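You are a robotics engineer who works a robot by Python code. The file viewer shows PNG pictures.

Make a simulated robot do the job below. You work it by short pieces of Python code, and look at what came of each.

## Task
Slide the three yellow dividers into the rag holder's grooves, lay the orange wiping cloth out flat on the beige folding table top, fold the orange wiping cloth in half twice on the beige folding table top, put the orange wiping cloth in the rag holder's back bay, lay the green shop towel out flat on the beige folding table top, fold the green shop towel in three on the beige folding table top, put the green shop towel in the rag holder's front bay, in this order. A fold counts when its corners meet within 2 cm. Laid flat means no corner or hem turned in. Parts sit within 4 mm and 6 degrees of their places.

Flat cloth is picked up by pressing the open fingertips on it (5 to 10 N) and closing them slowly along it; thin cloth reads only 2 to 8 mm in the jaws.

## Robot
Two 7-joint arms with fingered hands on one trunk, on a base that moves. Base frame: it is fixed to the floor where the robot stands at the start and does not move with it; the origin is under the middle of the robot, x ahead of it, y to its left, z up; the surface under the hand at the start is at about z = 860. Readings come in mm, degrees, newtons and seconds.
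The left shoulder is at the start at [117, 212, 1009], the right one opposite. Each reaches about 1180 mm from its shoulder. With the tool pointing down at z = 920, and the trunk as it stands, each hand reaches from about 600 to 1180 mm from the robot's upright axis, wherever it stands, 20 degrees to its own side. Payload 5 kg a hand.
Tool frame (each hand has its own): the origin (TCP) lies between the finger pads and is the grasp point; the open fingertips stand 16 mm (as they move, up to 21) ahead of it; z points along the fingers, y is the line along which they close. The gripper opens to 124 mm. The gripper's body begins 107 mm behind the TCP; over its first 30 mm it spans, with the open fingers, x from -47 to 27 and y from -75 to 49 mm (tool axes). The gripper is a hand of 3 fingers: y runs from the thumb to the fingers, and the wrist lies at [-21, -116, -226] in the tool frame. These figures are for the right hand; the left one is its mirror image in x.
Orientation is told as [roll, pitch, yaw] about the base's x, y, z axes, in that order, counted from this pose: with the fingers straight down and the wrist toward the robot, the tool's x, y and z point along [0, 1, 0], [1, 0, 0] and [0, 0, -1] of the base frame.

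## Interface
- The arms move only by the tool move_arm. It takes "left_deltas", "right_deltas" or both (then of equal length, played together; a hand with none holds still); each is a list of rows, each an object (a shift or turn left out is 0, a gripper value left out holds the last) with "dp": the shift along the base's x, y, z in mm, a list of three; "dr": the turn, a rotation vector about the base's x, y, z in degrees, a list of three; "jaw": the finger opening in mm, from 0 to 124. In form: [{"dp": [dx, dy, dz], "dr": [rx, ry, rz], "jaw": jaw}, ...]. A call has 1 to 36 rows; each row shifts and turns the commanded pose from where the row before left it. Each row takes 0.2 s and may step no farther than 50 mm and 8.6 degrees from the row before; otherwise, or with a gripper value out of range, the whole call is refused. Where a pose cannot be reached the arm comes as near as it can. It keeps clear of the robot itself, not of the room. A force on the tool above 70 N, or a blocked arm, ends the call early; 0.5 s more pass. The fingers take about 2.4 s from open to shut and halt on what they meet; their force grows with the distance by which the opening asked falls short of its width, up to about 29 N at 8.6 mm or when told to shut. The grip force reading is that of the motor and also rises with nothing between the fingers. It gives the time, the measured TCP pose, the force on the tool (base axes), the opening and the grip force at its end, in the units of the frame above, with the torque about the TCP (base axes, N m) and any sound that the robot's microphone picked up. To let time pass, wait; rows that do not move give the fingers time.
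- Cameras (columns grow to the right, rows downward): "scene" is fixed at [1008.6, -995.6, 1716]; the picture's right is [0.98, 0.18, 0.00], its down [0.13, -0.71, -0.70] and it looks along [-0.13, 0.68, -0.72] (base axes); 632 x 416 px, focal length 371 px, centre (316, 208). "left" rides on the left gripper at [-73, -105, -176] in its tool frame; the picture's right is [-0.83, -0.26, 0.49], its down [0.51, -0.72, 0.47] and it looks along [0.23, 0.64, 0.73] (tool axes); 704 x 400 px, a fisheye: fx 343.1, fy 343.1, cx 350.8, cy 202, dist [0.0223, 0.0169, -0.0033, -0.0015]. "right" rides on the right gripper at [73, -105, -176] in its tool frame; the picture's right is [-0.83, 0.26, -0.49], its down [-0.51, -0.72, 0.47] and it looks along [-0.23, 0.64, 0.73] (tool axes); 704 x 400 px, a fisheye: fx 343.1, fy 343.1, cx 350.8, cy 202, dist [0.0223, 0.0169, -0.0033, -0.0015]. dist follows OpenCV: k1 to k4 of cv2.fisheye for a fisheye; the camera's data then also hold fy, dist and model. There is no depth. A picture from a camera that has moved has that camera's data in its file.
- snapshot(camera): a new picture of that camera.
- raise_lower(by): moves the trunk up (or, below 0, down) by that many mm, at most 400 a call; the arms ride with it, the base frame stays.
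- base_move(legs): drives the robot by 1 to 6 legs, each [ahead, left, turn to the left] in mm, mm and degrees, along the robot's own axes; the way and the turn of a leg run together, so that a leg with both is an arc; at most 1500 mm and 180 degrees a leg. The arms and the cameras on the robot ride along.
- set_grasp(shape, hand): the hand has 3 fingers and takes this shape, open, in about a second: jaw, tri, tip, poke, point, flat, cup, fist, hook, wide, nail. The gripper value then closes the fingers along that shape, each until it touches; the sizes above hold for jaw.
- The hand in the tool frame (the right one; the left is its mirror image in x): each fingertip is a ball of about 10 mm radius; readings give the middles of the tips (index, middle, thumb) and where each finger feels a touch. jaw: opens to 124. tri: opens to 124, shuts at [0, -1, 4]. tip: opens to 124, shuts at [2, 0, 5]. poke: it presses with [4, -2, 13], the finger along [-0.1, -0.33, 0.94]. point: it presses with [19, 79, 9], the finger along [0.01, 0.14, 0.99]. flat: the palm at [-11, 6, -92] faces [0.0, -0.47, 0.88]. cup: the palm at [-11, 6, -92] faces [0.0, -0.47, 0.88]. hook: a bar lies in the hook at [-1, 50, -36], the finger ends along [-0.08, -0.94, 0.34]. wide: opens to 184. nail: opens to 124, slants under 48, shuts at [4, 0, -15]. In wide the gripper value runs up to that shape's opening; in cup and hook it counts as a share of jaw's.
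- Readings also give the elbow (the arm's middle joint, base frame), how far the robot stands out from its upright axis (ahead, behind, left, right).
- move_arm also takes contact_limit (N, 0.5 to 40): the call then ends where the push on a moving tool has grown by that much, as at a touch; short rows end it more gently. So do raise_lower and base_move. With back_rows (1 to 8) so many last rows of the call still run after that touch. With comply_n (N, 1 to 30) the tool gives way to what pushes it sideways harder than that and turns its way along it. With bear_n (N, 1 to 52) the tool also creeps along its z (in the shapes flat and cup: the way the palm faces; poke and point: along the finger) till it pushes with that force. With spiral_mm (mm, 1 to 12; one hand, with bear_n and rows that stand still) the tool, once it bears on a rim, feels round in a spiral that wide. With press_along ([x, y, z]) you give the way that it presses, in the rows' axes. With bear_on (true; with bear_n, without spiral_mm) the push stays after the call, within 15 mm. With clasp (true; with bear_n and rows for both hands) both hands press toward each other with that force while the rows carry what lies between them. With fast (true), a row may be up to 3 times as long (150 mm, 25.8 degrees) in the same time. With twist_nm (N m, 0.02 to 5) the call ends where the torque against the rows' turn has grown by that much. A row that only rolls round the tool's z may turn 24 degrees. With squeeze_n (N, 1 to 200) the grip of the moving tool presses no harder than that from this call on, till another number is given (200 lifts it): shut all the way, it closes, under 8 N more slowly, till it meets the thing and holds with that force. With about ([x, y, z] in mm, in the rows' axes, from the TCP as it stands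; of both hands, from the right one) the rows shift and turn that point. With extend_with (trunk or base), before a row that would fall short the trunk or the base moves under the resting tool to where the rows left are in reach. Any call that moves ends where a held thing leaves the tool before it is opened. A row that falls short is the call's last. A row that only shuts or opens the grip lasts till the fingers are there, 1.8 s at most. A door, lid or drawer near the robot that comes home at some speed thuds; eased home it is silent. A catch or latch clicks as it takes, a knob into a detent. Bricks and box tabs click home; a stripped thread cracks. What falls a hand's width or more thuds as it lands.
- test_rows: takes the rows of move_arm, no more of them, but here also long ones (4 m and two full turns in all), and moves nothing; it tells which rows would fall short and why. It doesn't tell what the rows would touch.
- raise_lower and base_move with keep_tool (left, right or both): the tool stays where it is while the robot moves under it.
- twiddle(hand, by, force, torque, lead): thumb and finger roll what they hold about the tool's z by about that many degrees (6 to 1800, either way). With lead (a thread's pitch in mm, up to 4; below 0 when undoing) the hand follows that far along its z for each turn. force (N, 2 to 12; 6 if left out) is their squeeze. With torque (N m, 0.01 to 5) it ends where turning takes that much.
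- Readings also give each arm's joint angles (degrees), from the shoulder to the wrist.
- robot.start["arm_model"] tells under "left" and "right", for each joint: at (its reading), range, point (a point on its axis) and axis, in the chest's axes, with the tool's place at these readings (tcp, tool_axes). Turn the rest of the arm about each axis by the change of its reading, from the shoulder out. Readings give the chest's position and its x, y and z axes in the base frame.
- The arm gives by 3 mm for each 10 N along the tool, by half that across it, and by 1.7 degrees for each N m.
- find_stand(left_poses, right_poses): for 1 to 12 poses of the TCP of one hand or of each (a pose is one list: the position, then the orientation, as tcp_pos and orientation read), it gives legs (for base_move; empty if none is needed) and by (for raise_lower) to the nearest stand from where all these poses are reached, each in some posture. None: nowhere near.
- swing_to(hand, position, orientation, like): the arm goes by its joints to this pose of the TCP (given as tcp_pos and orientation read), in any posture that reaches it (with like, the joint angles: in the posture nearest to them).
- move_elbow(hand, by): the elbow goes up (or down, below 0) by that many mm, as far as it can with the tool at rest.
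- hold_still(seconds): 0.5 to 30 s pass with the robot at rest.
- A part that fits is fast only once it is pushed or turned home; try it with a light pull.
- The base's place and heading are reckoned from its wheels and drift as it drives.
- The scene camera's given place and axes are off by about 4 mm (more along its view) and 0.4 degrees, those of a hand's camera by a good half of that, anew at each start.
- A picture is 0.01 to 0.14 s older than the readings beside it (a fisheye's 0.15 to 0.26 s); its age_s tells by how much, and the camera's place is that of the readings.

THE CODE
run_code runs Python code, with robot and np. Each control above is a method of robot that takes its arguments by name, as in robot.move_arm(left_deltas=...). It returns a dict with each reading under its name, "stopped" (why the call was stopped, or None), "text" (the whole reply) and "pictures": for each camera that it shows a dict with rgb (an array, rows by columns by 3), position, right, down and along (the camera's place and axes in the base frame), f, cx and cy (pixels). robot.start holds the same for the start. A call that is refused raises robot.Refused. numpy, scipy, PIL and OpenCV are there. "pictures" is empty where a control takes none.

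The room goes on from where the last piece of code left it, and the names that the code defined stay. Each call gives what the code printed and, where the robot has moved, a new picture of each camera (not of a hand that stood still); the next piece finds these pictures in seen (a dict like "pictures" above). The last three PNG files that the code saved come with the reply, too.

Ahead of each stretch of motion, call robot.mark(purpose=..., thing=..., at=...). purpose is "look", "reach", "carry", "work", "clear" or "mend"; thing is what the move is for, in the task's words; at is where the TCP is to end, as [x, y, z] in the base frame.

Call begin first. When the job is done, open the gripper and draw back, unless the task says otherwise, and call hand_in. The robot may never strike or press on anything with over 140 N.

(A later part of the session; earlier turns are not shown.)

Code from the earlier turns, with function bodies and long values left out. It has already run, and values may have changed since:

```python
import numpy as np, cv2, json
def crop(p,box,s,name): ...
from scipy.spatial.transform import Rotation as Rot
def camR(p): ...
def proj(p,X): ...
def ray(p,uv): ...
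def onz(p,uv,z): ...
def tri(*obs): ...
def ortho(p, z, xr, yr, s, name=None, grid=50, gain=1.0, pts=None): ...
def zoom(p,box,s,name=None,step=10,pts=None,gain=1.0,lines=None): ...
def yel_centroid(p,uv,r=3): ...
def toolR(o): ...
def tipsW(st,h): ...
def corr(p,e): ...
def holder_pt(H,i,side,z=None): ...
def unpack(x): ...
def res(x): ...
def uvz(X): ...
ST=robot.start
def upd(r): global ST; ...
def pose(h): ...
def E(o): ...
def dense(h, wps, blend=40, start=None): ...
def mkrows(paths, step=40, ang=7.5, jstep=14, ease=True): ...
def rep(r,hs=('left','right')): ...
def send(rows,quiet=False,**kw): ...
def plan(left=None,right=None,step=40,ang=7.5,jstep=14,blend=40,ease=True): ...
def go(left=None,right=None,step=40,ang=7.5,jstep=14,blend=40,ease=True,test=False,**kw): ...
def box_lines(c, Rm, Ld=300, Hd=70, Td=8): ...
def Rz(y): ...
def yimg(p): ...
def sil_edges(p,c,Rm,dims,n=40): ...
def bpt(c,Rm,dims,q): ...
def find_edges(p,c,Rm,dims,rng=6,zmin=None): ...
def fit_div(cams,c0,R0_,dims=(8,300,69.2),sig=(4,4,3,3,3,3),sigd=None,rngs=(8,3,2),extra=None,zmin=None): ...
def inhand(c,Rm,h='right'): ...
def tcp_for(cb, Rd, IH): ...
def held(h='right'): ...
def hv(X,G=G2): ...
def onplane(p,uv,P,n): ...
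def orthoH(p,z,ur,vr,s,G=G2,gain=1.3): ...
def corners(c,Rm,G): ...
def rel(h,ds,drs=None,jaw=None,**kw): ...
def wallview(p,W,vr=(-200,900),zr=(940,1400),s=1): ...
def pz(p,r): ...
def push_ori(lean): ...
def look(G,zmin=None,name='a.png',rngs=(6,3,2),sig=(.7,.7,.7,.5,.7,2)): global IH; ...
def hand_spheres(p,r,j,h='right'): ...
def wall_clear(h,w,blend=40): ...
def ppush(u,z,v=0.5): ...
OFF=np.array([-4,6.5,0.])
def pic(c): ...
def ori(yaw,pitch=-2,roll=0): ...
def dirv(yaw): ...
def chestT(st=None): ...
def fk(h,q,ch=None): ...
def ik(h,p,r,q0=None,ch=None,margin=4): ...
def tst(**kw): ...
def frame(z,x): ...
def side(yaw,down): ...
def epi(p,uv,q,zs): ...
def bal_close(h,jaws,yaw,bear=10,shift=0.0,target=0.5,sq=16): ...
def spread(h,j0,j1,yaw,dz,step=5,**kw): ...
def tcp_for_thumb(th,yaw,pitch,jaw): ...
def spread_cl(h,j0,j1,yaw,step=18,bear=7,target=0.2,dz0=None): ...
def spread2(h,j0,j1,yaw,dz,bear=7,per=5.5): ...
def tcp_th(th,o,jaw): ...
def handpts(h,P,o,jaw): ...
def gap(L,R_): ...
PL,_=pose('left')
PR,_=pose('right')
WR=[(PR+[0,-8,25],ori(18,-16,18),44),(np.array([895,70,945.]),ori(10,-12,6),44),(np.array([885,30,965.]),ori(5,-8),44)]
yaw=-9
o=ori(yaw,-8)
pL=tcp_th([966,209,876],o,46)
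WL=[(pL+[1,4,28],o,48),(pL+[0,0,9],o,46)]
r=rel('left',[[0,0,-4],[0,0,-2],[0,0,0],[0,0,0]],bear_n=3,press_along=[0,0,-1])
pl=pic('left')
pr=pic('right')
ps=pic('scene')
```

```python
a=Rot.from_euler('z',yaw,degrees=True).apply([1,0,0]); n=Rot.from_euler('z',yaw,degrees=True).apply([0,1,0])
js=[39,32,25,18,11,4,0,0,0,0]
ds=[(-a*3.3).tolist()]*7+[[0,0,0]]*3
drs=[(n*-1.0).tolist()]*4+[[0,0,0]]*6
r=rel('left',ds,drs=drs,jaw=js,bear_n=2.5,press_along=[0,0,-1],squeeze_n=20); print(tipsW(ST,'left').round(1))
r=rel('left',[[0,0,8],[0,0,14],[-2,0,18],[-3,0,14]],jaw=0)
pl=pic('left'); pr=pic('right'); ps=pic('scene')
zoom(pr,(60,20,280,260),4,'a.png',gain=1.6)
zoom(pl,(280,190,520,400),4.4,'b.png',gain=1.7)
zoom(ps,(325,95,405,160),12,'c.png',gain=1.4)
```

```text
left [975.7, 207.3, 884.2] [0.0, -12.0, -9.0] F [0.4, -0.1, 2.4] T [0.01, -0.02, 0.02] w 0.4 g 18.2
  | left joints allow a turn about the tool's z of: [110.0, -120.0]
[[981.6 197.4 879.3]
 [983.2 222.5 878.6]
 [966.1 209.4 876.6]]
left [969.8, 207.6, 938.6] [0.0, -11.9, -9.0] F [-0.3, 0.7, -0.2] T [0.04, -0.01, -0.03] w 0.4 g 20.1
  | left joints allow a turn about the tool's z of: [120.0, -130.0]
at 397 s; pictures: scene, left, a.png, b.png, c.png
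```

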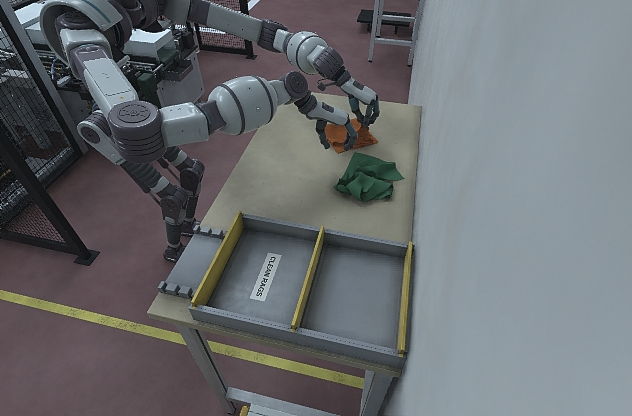

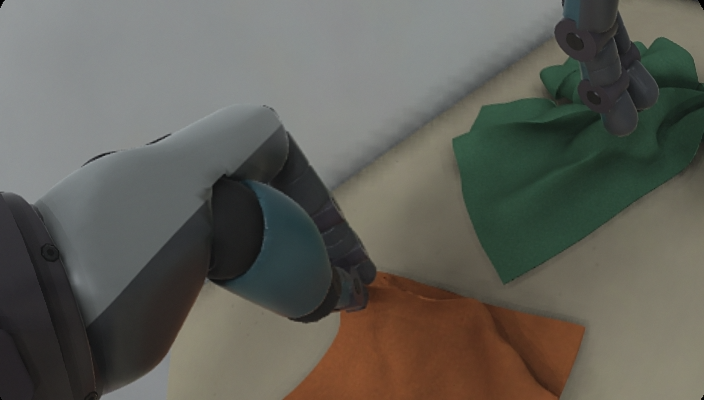

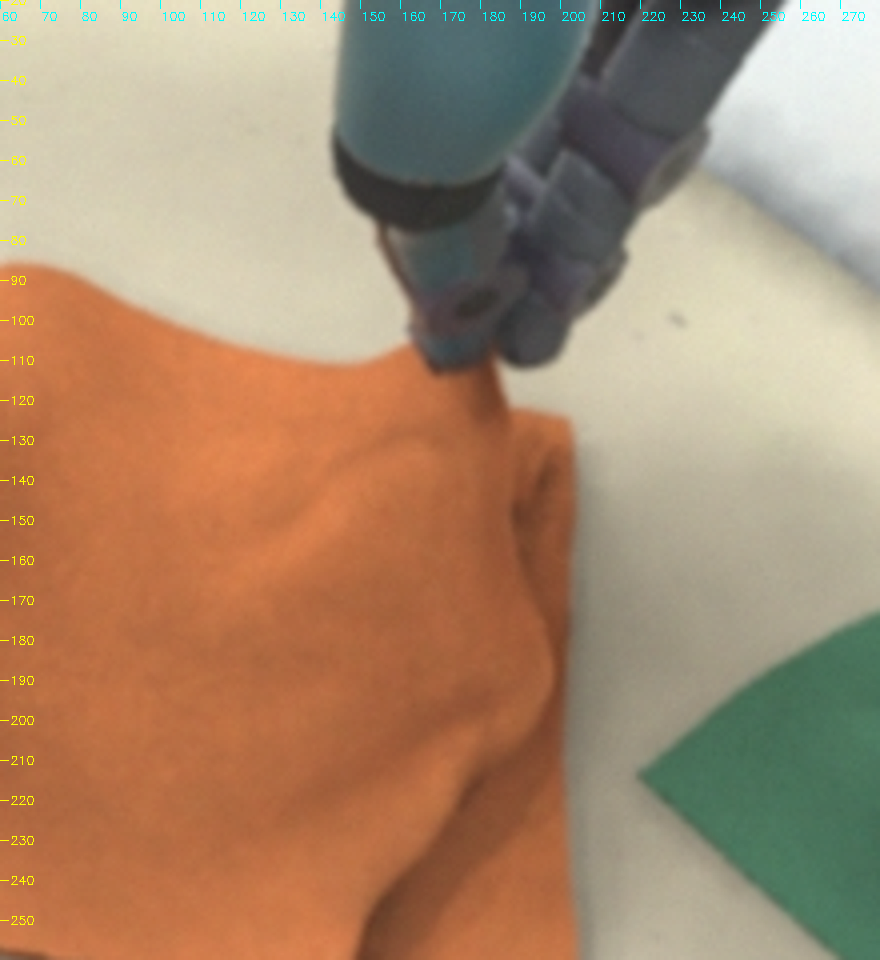

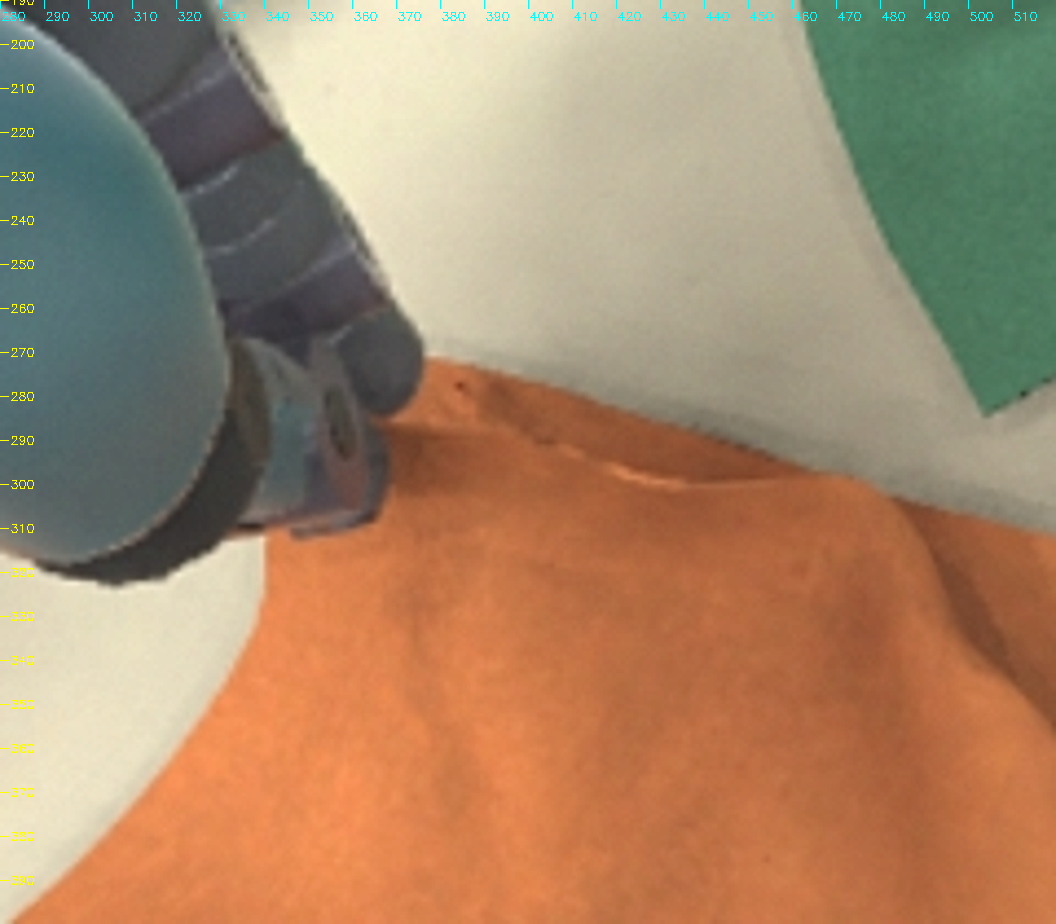

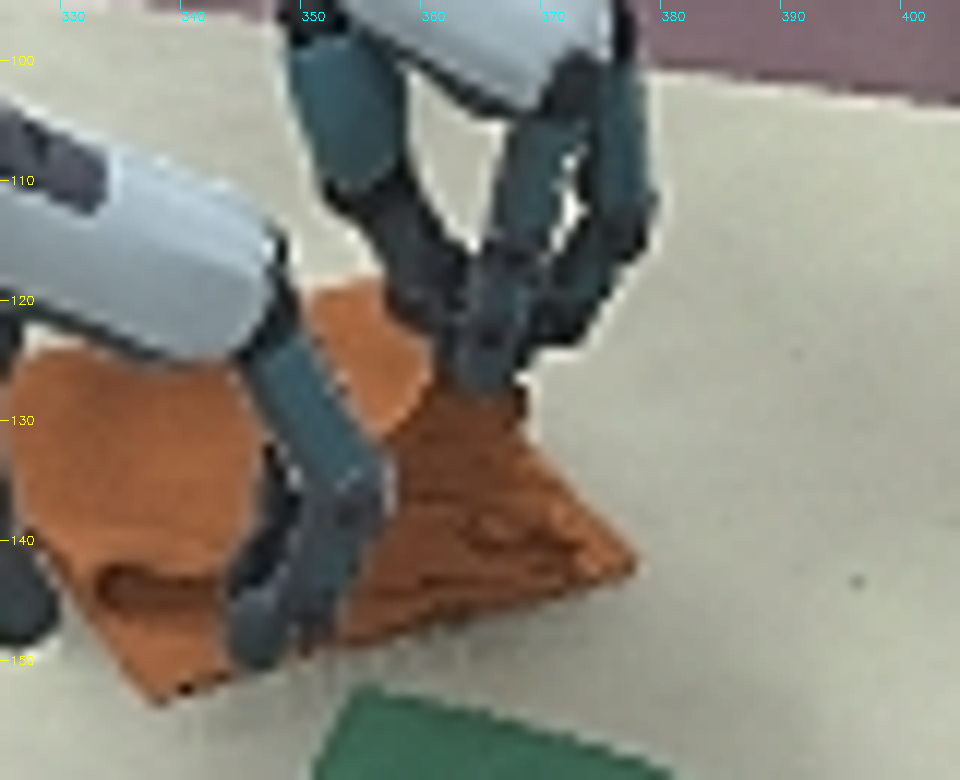

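```python
PL,_=pose('left'); PR,_=pose('right')
WL=[(np.array([940,240,1030.]),ori(-9,-12),0),(np.array([860,310,1180.]),ori(-8,-16),0)]
WR=[(PR+[-40,-30,30],ori(8,-14),44),(np.array([790,-20,1020.]),ori(12,-22),50)]
r=tst(left=WL,right=WR,step=22,blend=30)
if 'every row' in r['text']:
    robot.mark(purpose='mend',thing='orange wiping cloth',at=[760,370,1350])
    r=go(left=WL,right=WR,step=22,blend=30); print(ST['right_elbow'],ST['left_elbow'])
    pl=pic('left'); pr=pic('right'); ps=pic('scene')
    zoom(ps,(270,30,410,170),6,'c.png',gain=1.4)
```

```text
15 rows: every row is in reach
left [862.1, 309.9, 1177.9] [0.1, -15.9, -8.1] F [1.1, 0.0, -0.2] T [0.02, 0.03, 0.0] w 0.4 g 20.2
right [789.4, -19.6, 1022.1] [0.1, -22.0, 12.2] F [-0.2, -0.6, -0.5] T [0.02, 0.0, -0.01] w 48.4 g 0.1
  | left joints allow a turn about the tool's z of: [210.0, -120.0] / right joints allow a turn about the tool's z of: [320.0, -30.0]
[331.8, -426.9, 1209.8] [482.7, 698.3, 1170.6]
at 401 s; pictures: scene, right, left, c.png
```

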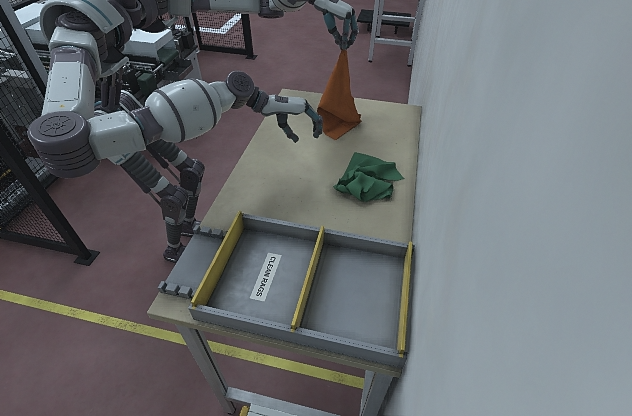

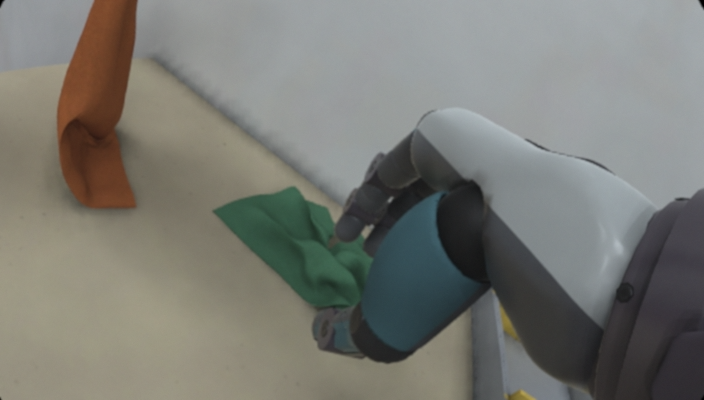

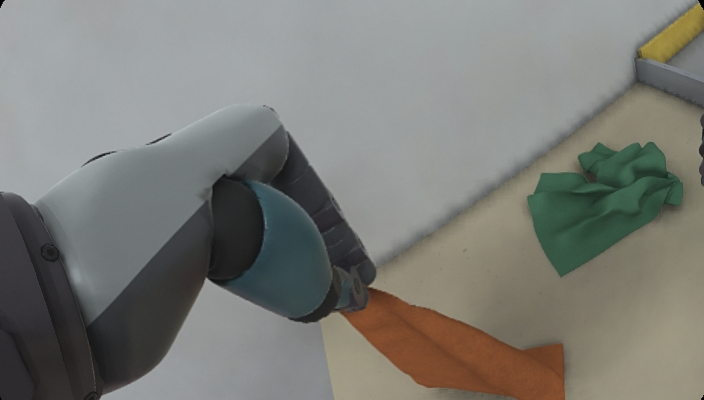

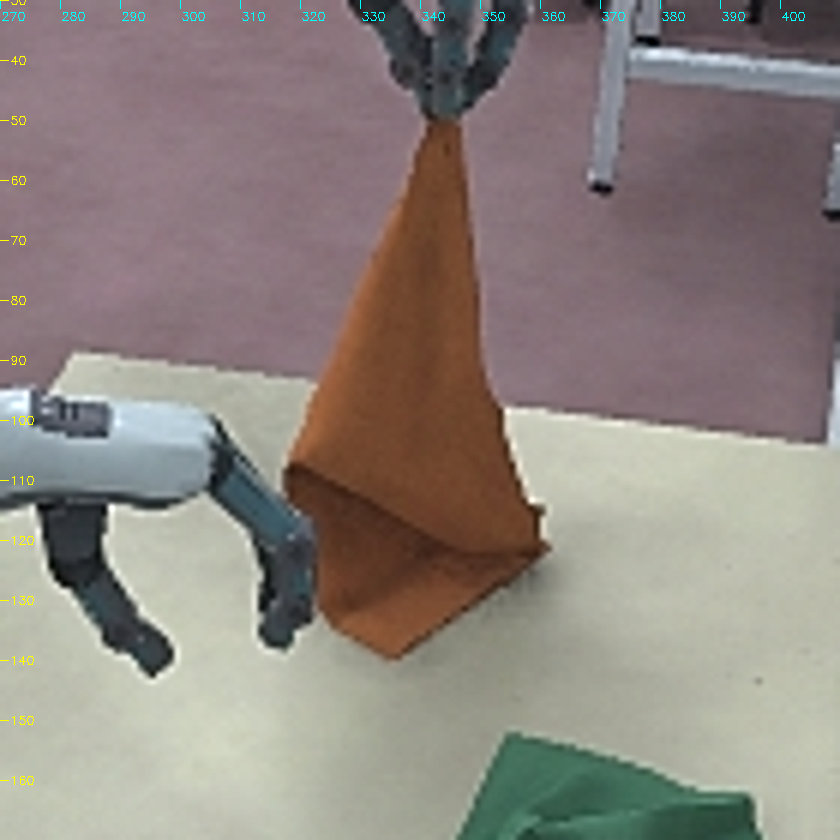

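```python
WL=[(np.array([800,350,1300.]),ori(-8,-22),0),(np.array([770,370,1365.]),ori(-8,-26),0)]
r=tst(left=WL,step=22,blend=30)
if 'every row' in r['text']:
    r=go(left=WL,step=22,blend=30); print(ST['right_elbow'],ST['left_elbow'])
    pl=pic('left'); pr=pic('right'); ps=pic('scene')
    zoom(ps,(250,0,390,150),6,'c.png',gain=1.4)
    zoom(pr,(0,0,200,230),4,'a.png',gain=1.5)
```

```text
12 rows: every row is in reach
left [768.2, 370.0, 1363.4] [0.1, -25.9, -7.7] F [-0.7, -0.3, 0.1] T [0.03, 0.01, 0.0] w 0.4 g 19.7
  | left joints allow a turn about the tool's z of: [220.0, -120.0]
[331.8, -426.9, 1209.8] [452.2, 749.9, 1250.2]
at 404 s; pictures: scene, left, c.png, a.png
```

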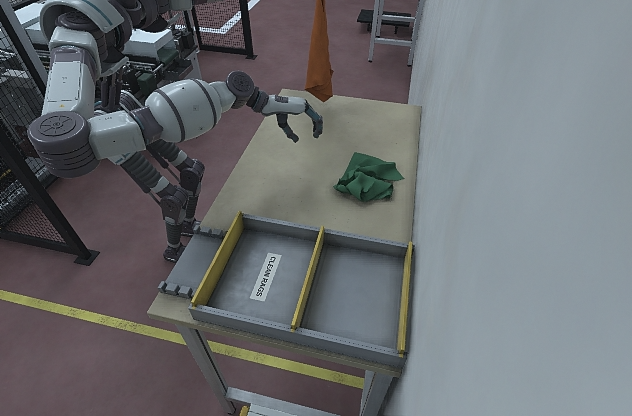

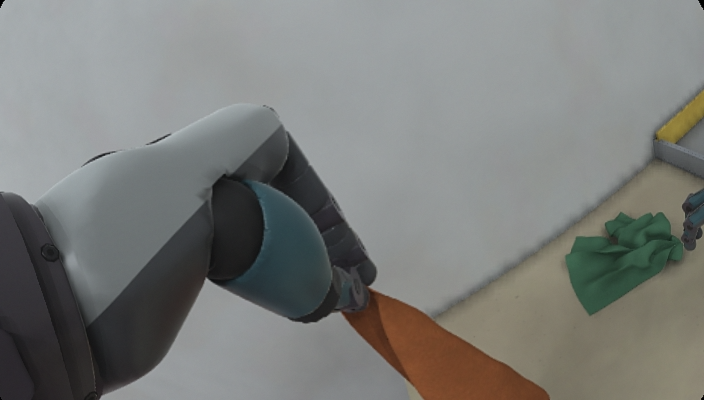

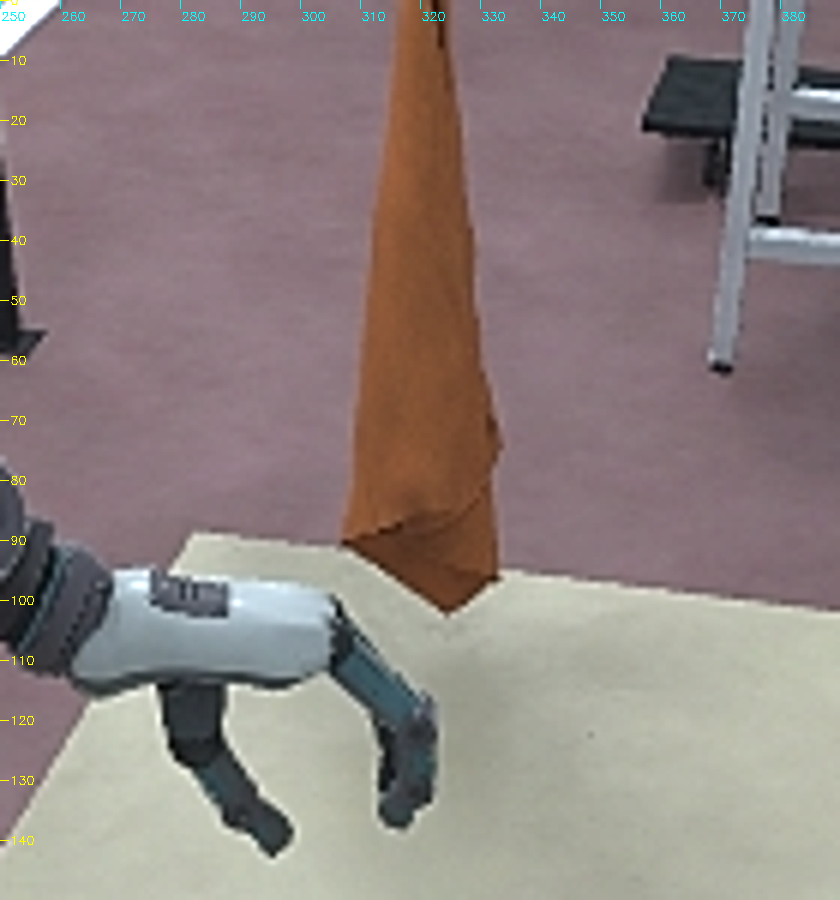

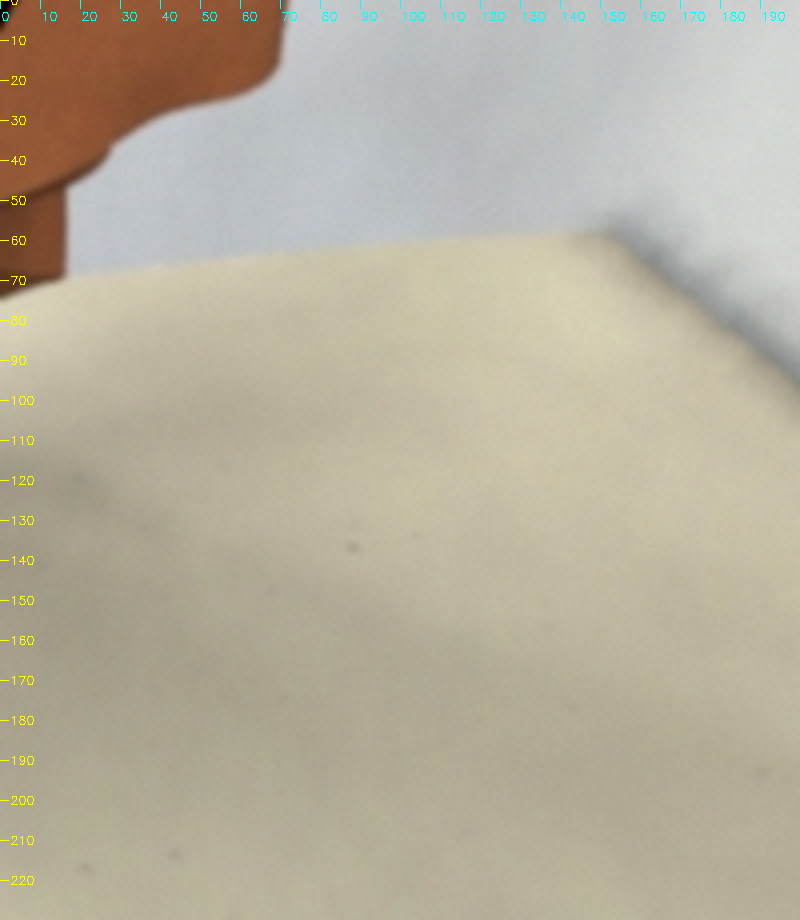

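```python
def onplane(p,uv,P0,nrm):
    c=np.array(p['position']); q=onz(p,uv,860.); v=q-c
    if v[2]>0: v=-v
    return c+((np.array(P0)-c)@np.array(nrm))/(v@np.array(nrm))*v
for uv in [(324,102),(307,90),(333,96),(333,73)]: print(uv,onplane(ps,uv,[770,365,0],[0,1,0]).round(0))
PR,_=pose('right')
WR=[(np.array([800,80,1060.]),ori(30,-32),50),(np.array([810,150,1080.]),ori(42,-40),50)]
r=tst(right=WR,step=30,blend=30)
q=ik('right',WR[-1][0],WR[-1][1],q0=ST['right_joint angles']); print(q,ST['right_joint angles'])
```

```text
(324, 102) [783. 365. 919.]
(307, 90) [713. 365. 965.]
(333, 96) [819. 365. 949.]
(333, 73) [ 816.  365. 1046.]
8 rows: every row is in reach
(array([ 100.31,   56.57,  -82.37,  116.07, -153.48,   21.11, -123.92]), np.float64(0.005340161572321003)) [100.7, 66.1, -82.7, 122.1, -148.5, 50.5, -116.1]
at 407 s; pictures: scene
```

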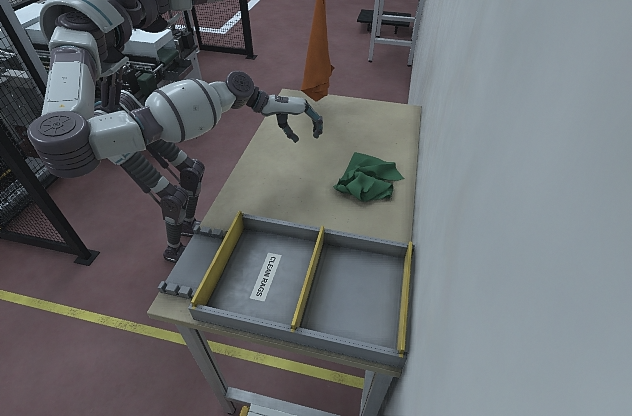

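```python
robot.mark(purpose='reach',thing='orange wiping cloth',at=[810,150,1080])
r=go(right=WR,step=30,blend=30); print(ST['right_elbow'],ST['right_joint angles'])
pl=pic('left'); pr=pic('right'); ps=pic('scene')
zoom(ps,(250,0,390,150),6,'c.png',gain=1.4)
zoom(pr,(0,0,400,400),2.5,'a.png',gain=1.5)
```

```text
right [811.8, 149.5, 1081.0] [-0.1, -39.8, 41.8] F [0.1, 0.1, -0.4] T [-0.01, 0.02, 0.0] w 48.4 g 0.0
  | right joints allow a turn about the tool's z of: [360.0, -80.0]
[393.7, -384.3, 1175.4] [97.0, 56.1, -77.9, 115.9, -149.4, 22.5, -129.4]
at 409 s; pictures: scene, right, c.png, a.png
```

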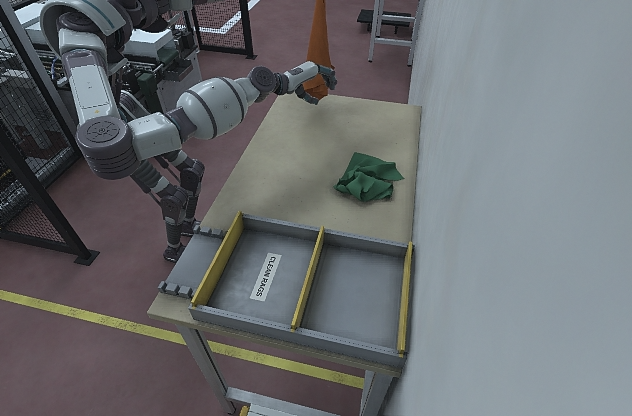

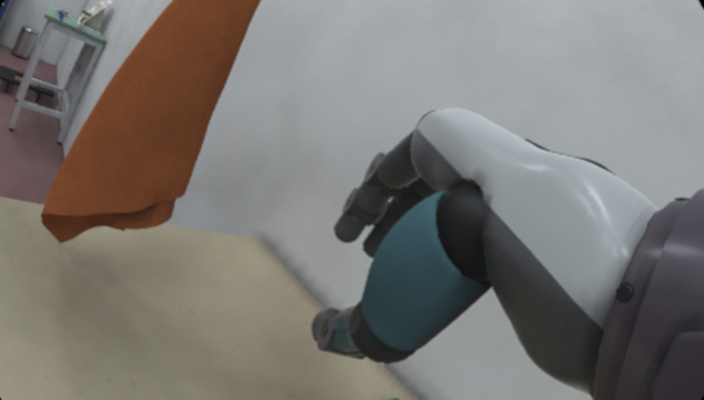

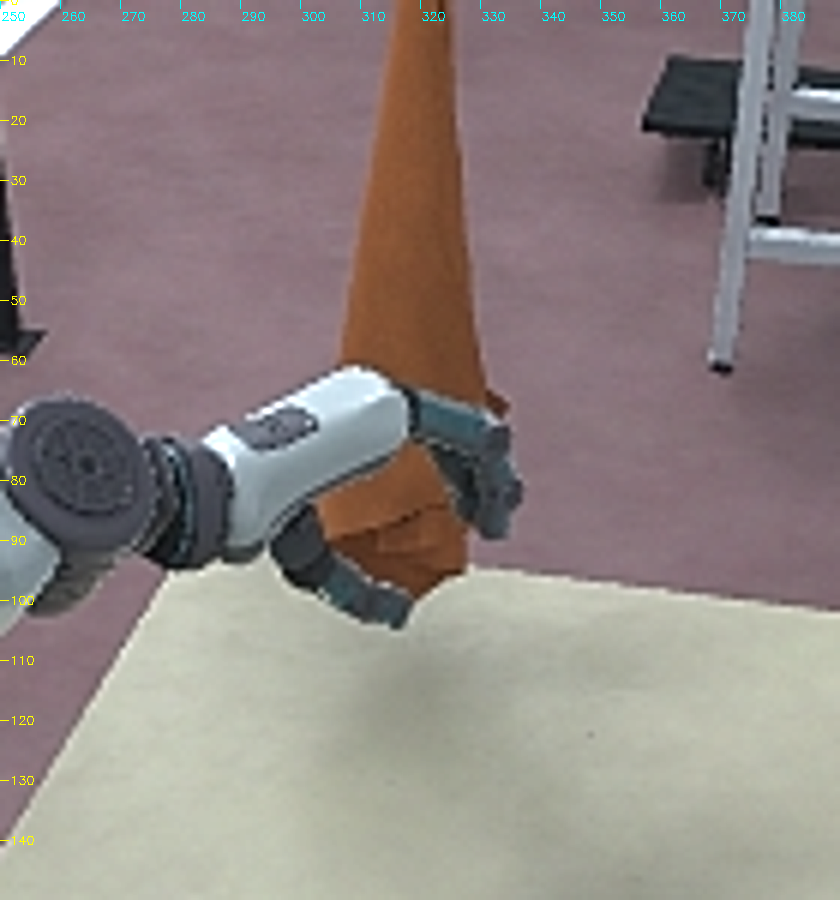

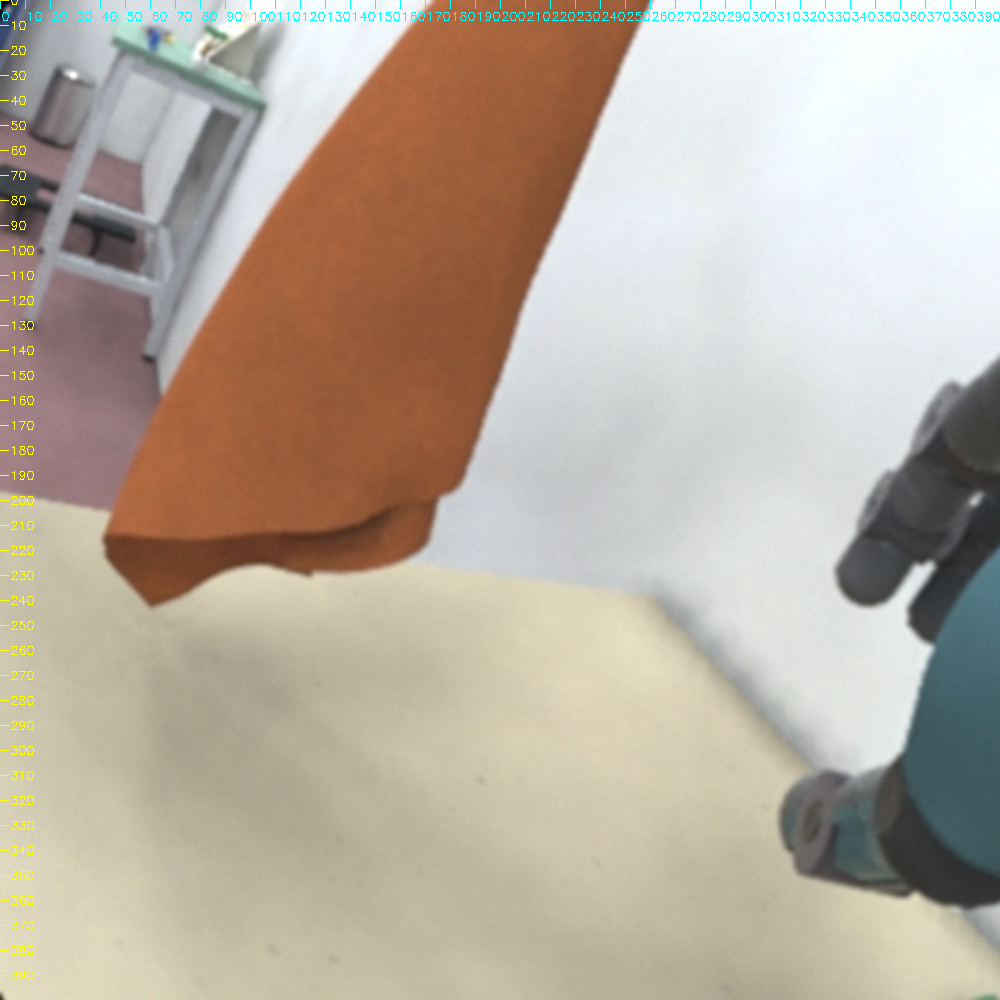

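```python
PL,_=pose('left'); PR,_=pose('right')
WL=[(np.array([790,370,1365.]),ori(-40,-22),0),(np.array([810,370,1365.]),ori(-78,-18),0)]
WR=[(np.array([805,150,1085.]),ori(28,-30,15),50),(np.array([800,165,1090.]),ori(15,-20,32),50)]
r=tst(left=WL,right=WR,step=25,ang=6,blend=20)
for h,W in (('left',WL),('right',WR)): print(ik(h,W[-1][0],W[-1][1],q0=ST[h+'_joint angles']))
if 'every row' in r['text']:
    r=go(left=WL,right=WR,step=25,ang=6,blend=20); print(ST['right_elbow'],ST['left_elbow'])
    r=upd(robot.hold_still(seconds=2.0))
    pl=pic('left'); pr=pic('right'); ps=pic('scene')
    zoom(ps,(270,0,410,150),6,'c.png',gain=1.4)
    zoom(pr,(0,0,400,400),2.5,'a.png',gain=1.5)
```

```text
14 rows: every row is in reach
(array([102.99,  29.09, -23.55,  79.02,  96.51, -99.81, -29.13]), np.float64(0.01399775004541637))
(array([ 100.71,   53.92,  -76.96,  113.69, -123.86,   33.7 , -117.01]), np.float64(0.004793847383894526))
left [810.3, 370.4, 1369.0] [-0.1, -18.4, -78.5] F [-1.8, -3.4, 3.2] T [0.05, -0.05, 0.04] w 0.4 g 20.3
right [799.1, 164.4, 1088.7] [32.2, -20.2, 14.9] F [-0.4, -0.8, -0.4] T [0.0, -0.03, -0.01] w 48.4 g 0.1
  | left joints allow a turn about the tool's z of: [60.0, -220.0] / right joints allow a turn about the tool's z of: [330.0, -10.0]
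[409.5, -370.0, 1196.7] [502.6, 681.6, 1241.9]
at 415 s; pictures: scene, right, left, c.png, a.png
```

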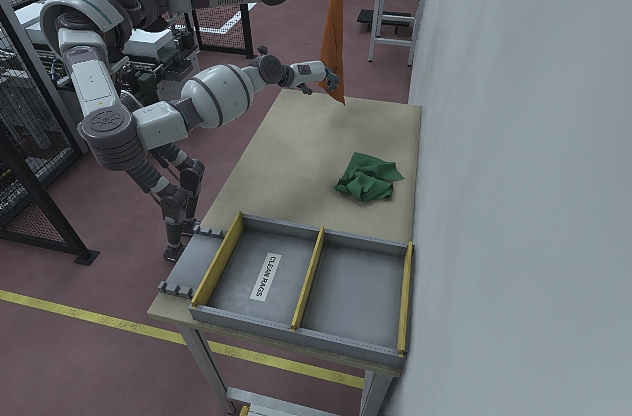

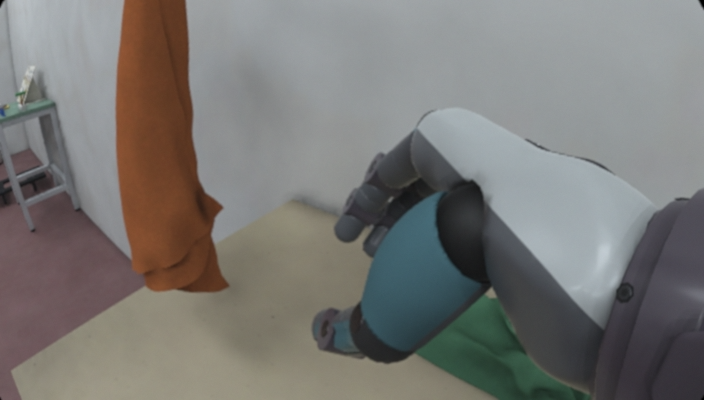

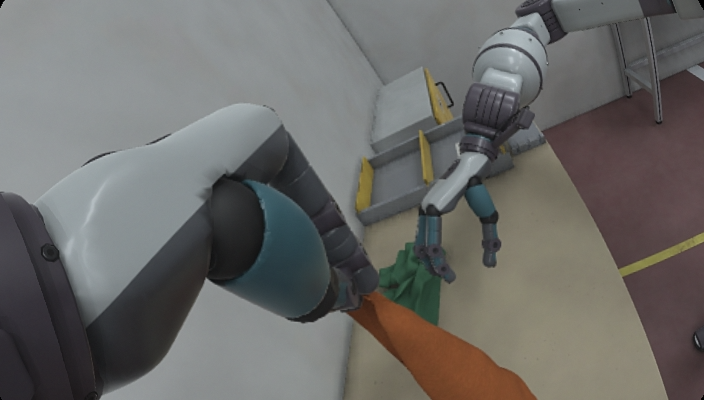

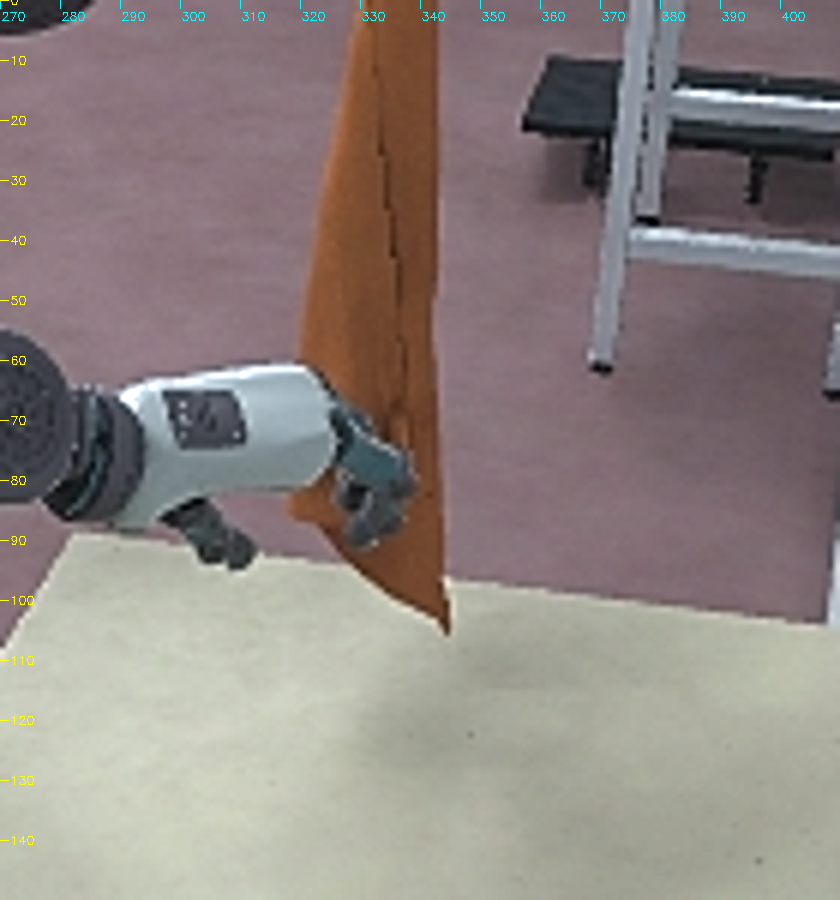

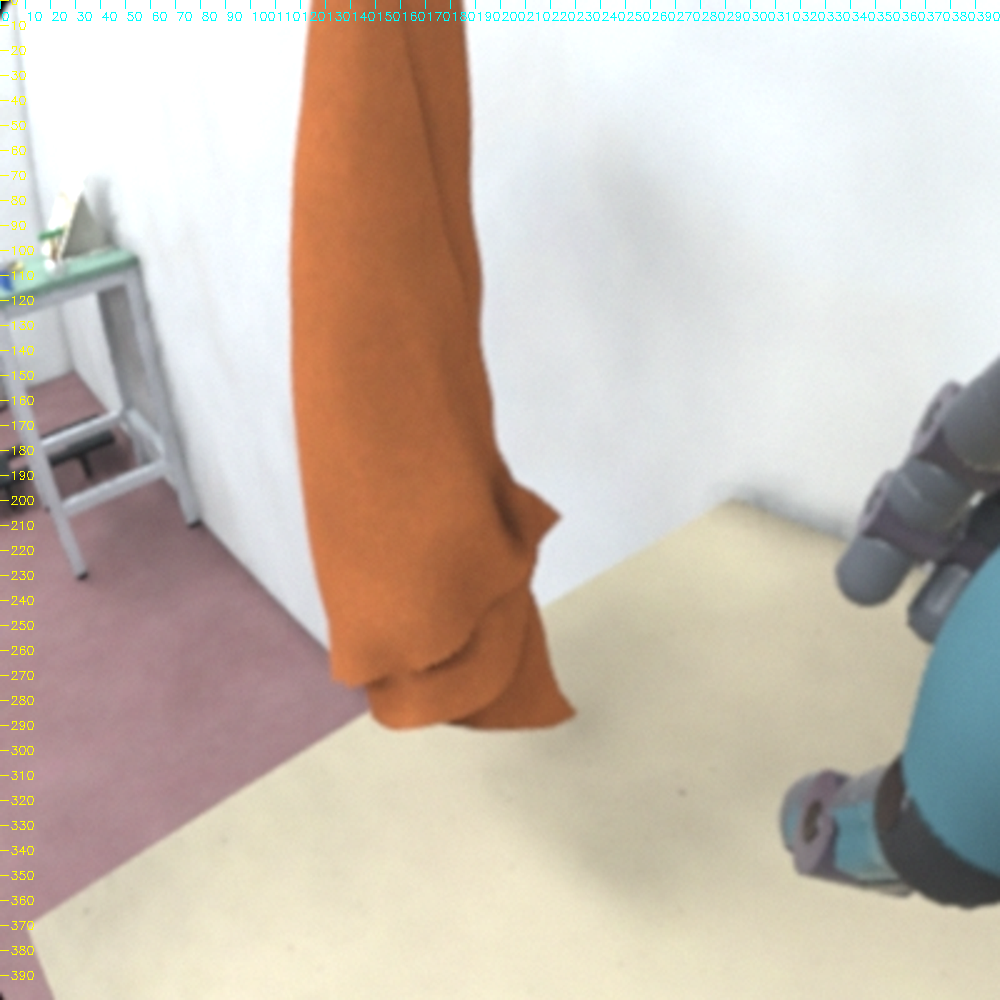

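```python
prA=pr
r=upd(robot.hold_still(seconds=1.5))
pr=pic('right'); ps=pic('scene'); pl=pic('left')
zoom(pr,(150,150,260,300),6.5,'a.png',gain=1.7)
zoom(ps,(315,45,360,110),15,'c.png',gain=1.6)
for z in (1020,1030,1040,1050,1060,1070):
    P=onz(pr,(224,206),z); print(z,P.round(0),np.round(proj(ps,P-np.array([OFF[0],OFF[1],0])),1),np.linalg.norm(P-pose('left')[0]).round(0))
```

```text
1020 [ 886.  388. 1020.] [352.1  79.2] 354.0
1030 [ 874.  373. 1030.] [348.9  78.2] 342.0
1040 [ 863.  359. 1040.] [345.7  77.3] 330.0
1050 [ 852.  345. 1050.] [342.4  76.2] 319.0
1060 [ 840.  331. 1060.] [339.   75.2] 310.0
1070 [ 829.  316. 1070.] [335.5  74.1] 301.0
at 417 s; pictures: scene, a.png, c.png
```

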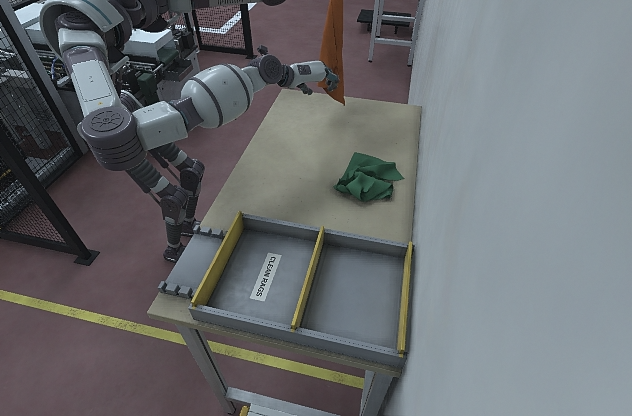

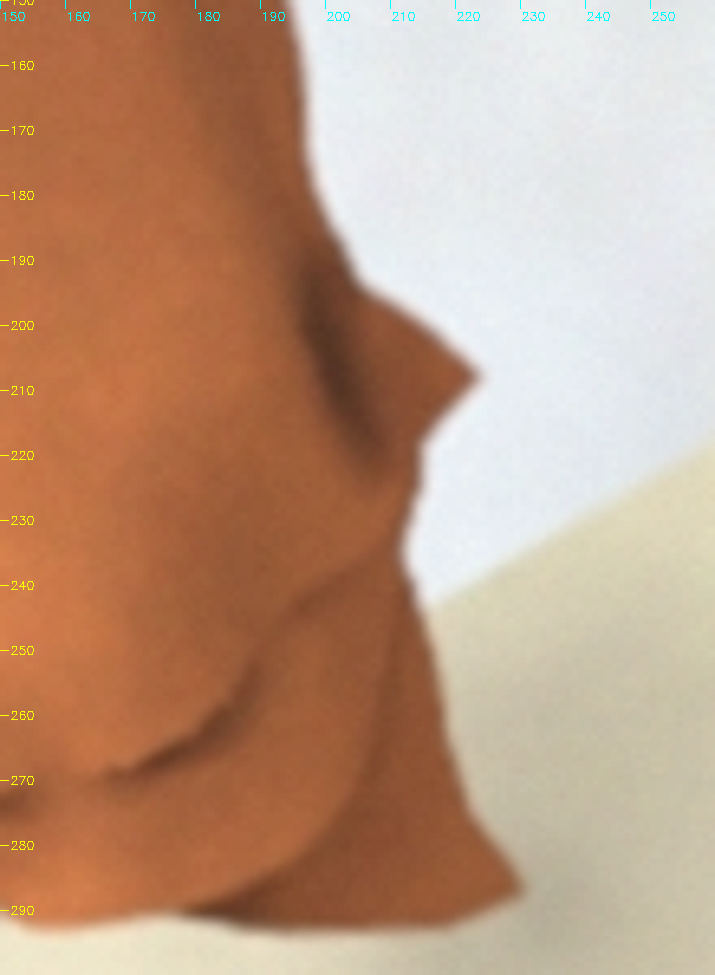

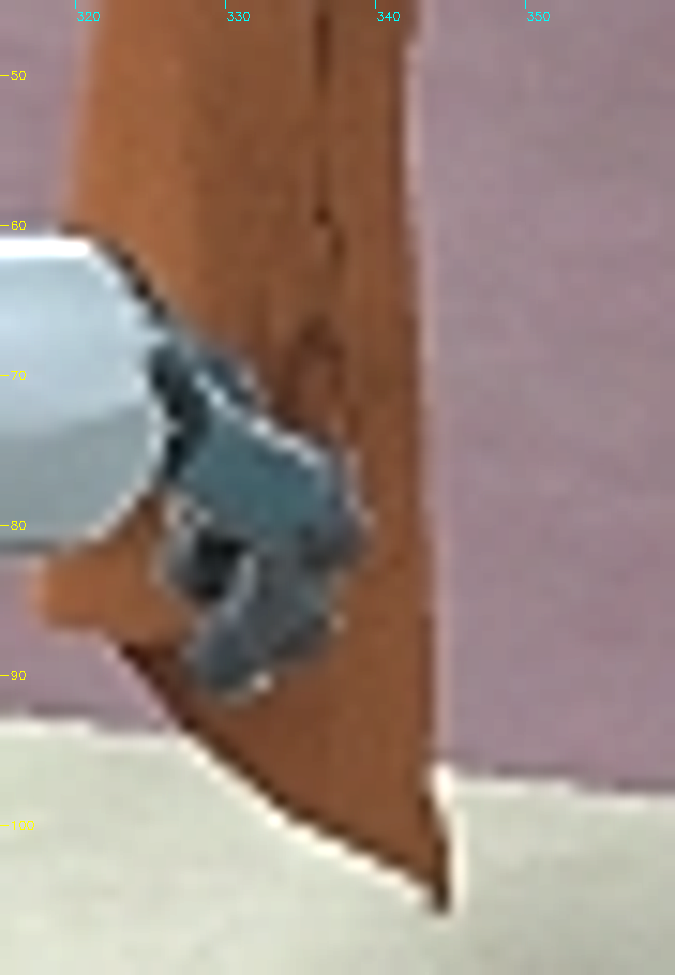

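```python
WR=[(np.array([815,215,1095.]),ori(8,-16,38),44),(np.array([826,262,1098.]),ori(0,-12,45),40)]
r=tst(right=WR,step=20,blend=20); print(ik('right',WR[-1][0],WR[-1][1],q0=ST['right_joint angles']))
if 'every row' in r['text']:
    prB=pr
    r=go(right=WR,step=20,blend=20); print(ST['right_elbow'],tipsW(ST,'right').round(0))
    pr=pic('right'); ps=pic('scene'); pl=pic('left')
    zoom(pr,(170,120,400,400),3.6,'a.png',gain=1.7)
    zoom(ps,(305,35,365,110),13,'c.png',gain=1.6)
```

```text
7 rows: every row is in reach
(array([  95.8 ,   41.57,  -71.5 ,  110.38, -138.27,   43.98,  -89.74]), np.float64(0.008151673687674481))
right [826.0, 260.5, 1097.7] [45.3, -11.7, 0.2] F [-0.1, -0.7, 0.6] T [0.04, 0.0, -0.01] w 41.4 g 0.0
  | right joints allow a turn about the tool's z of: [310.0, -160.0]
[474.0, -297.5, 1150.5] [[ 855.  270. 1106.]
 [ 860.  253. 1089.]
 [ 796.  262. 1089.]]
at 419 s; pictures: scene, right, a.png, c.png
```

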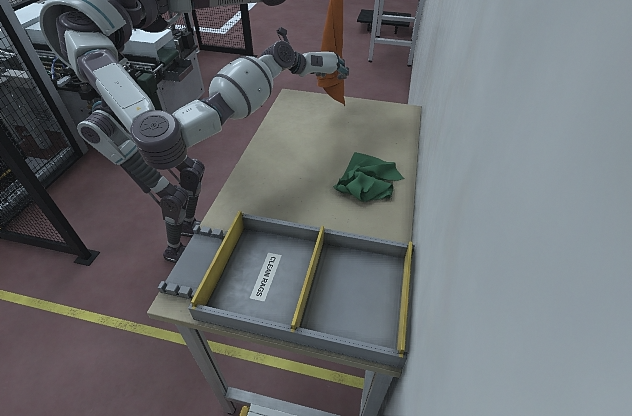

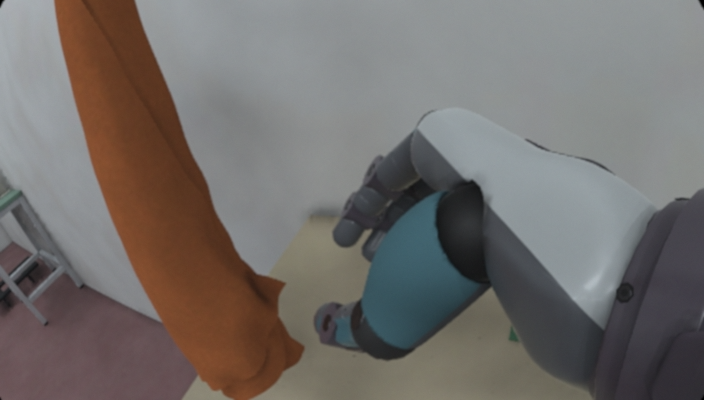

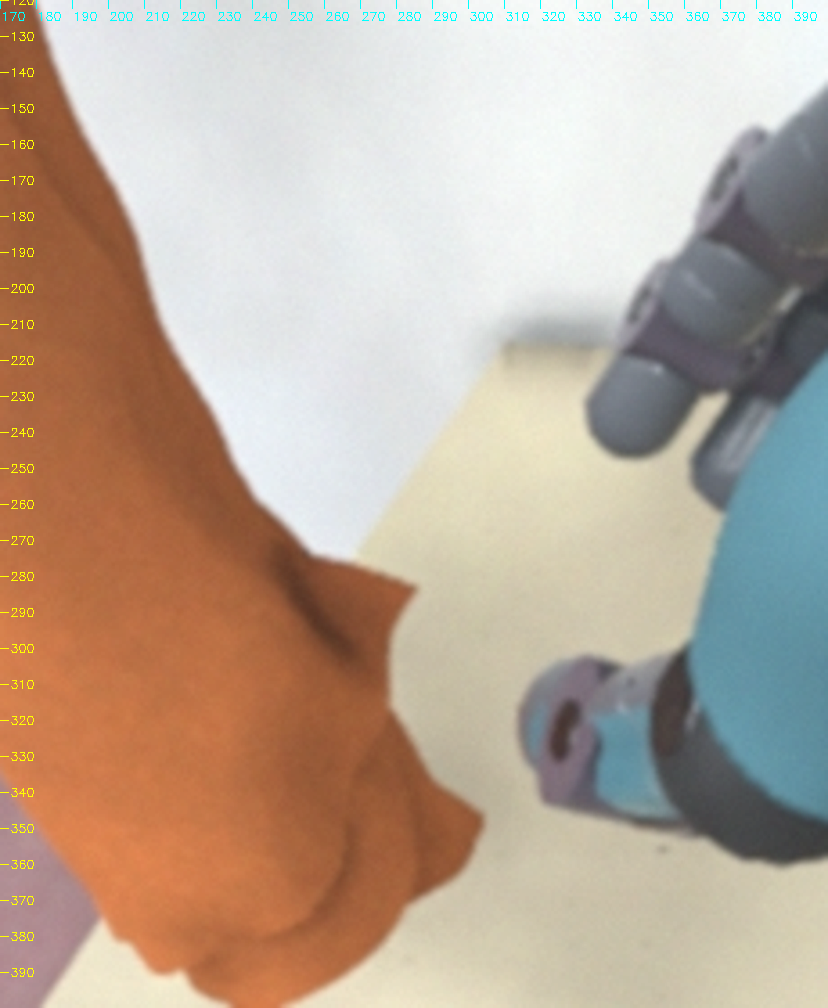

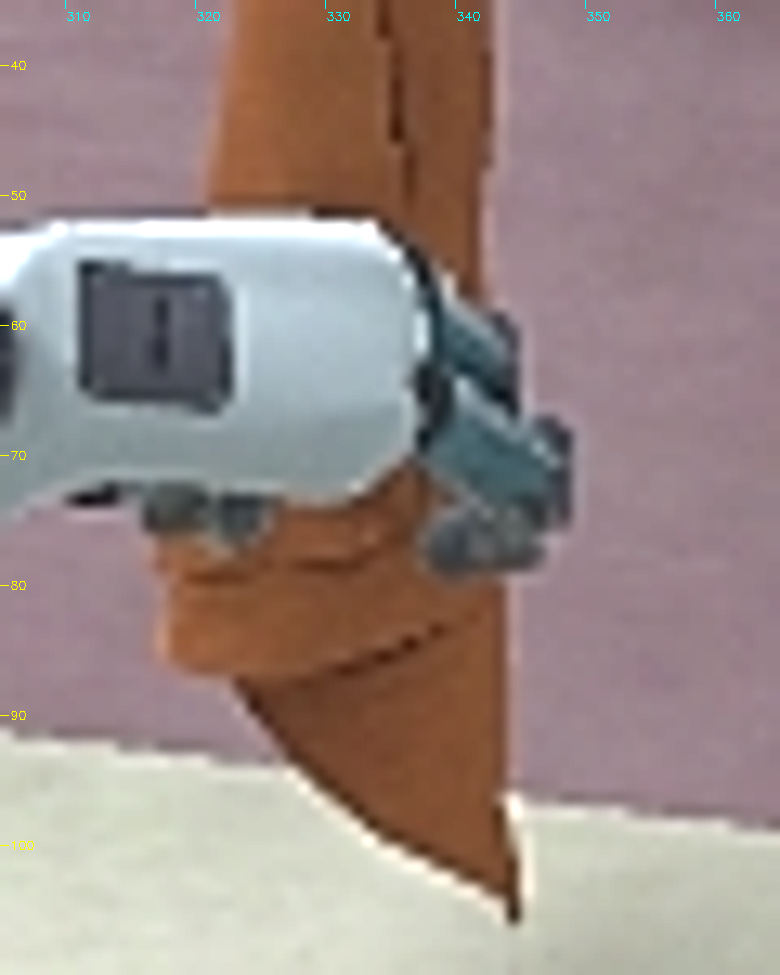

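```python
print(prB['position'],pr['position'])
for nm,a_,b_ in [('tip',(224,207.5),(286,283)),('upper',(205,194),(256,274)),('lower',(214.5,219),(278,300)),('dent top',(197,192),(246,272)),('dent bot',(208,221),(268,303)),('bottom corner',(230.5,287),(304.5,347))]:
    P,e=tri((prB,a_),(pr,b_)); print(nm,P.round(0),e,np.round(proj(ps,P-np.array([OFF[0],OFF[1],0])),1))
```

```text
[ 648.15   89.45 1228.76] [ 686.34  184.16 1248.94]
tip [ 839.  329. 1060.] [0.4, 0.5] [338.5  75.5]
upper [ 836.  354. 1068.] [0.6, 0.7] [338.9  70.1]
lower [ 830.  336. 1048.] [0.1, 0.1] [336.2  77.3]
dent top [ 835.  365. 1068.] [1.6, 2.0] [339.   68.8]
dent bot [ 831.  350. 1040.] [0.4, 0.4] [336.9  77.7]
bottom corner [861. 367. 916.] [0.9, 1.0] [343.6 105.2]
at 419 s; pictures: none, as the robot has not moved
```

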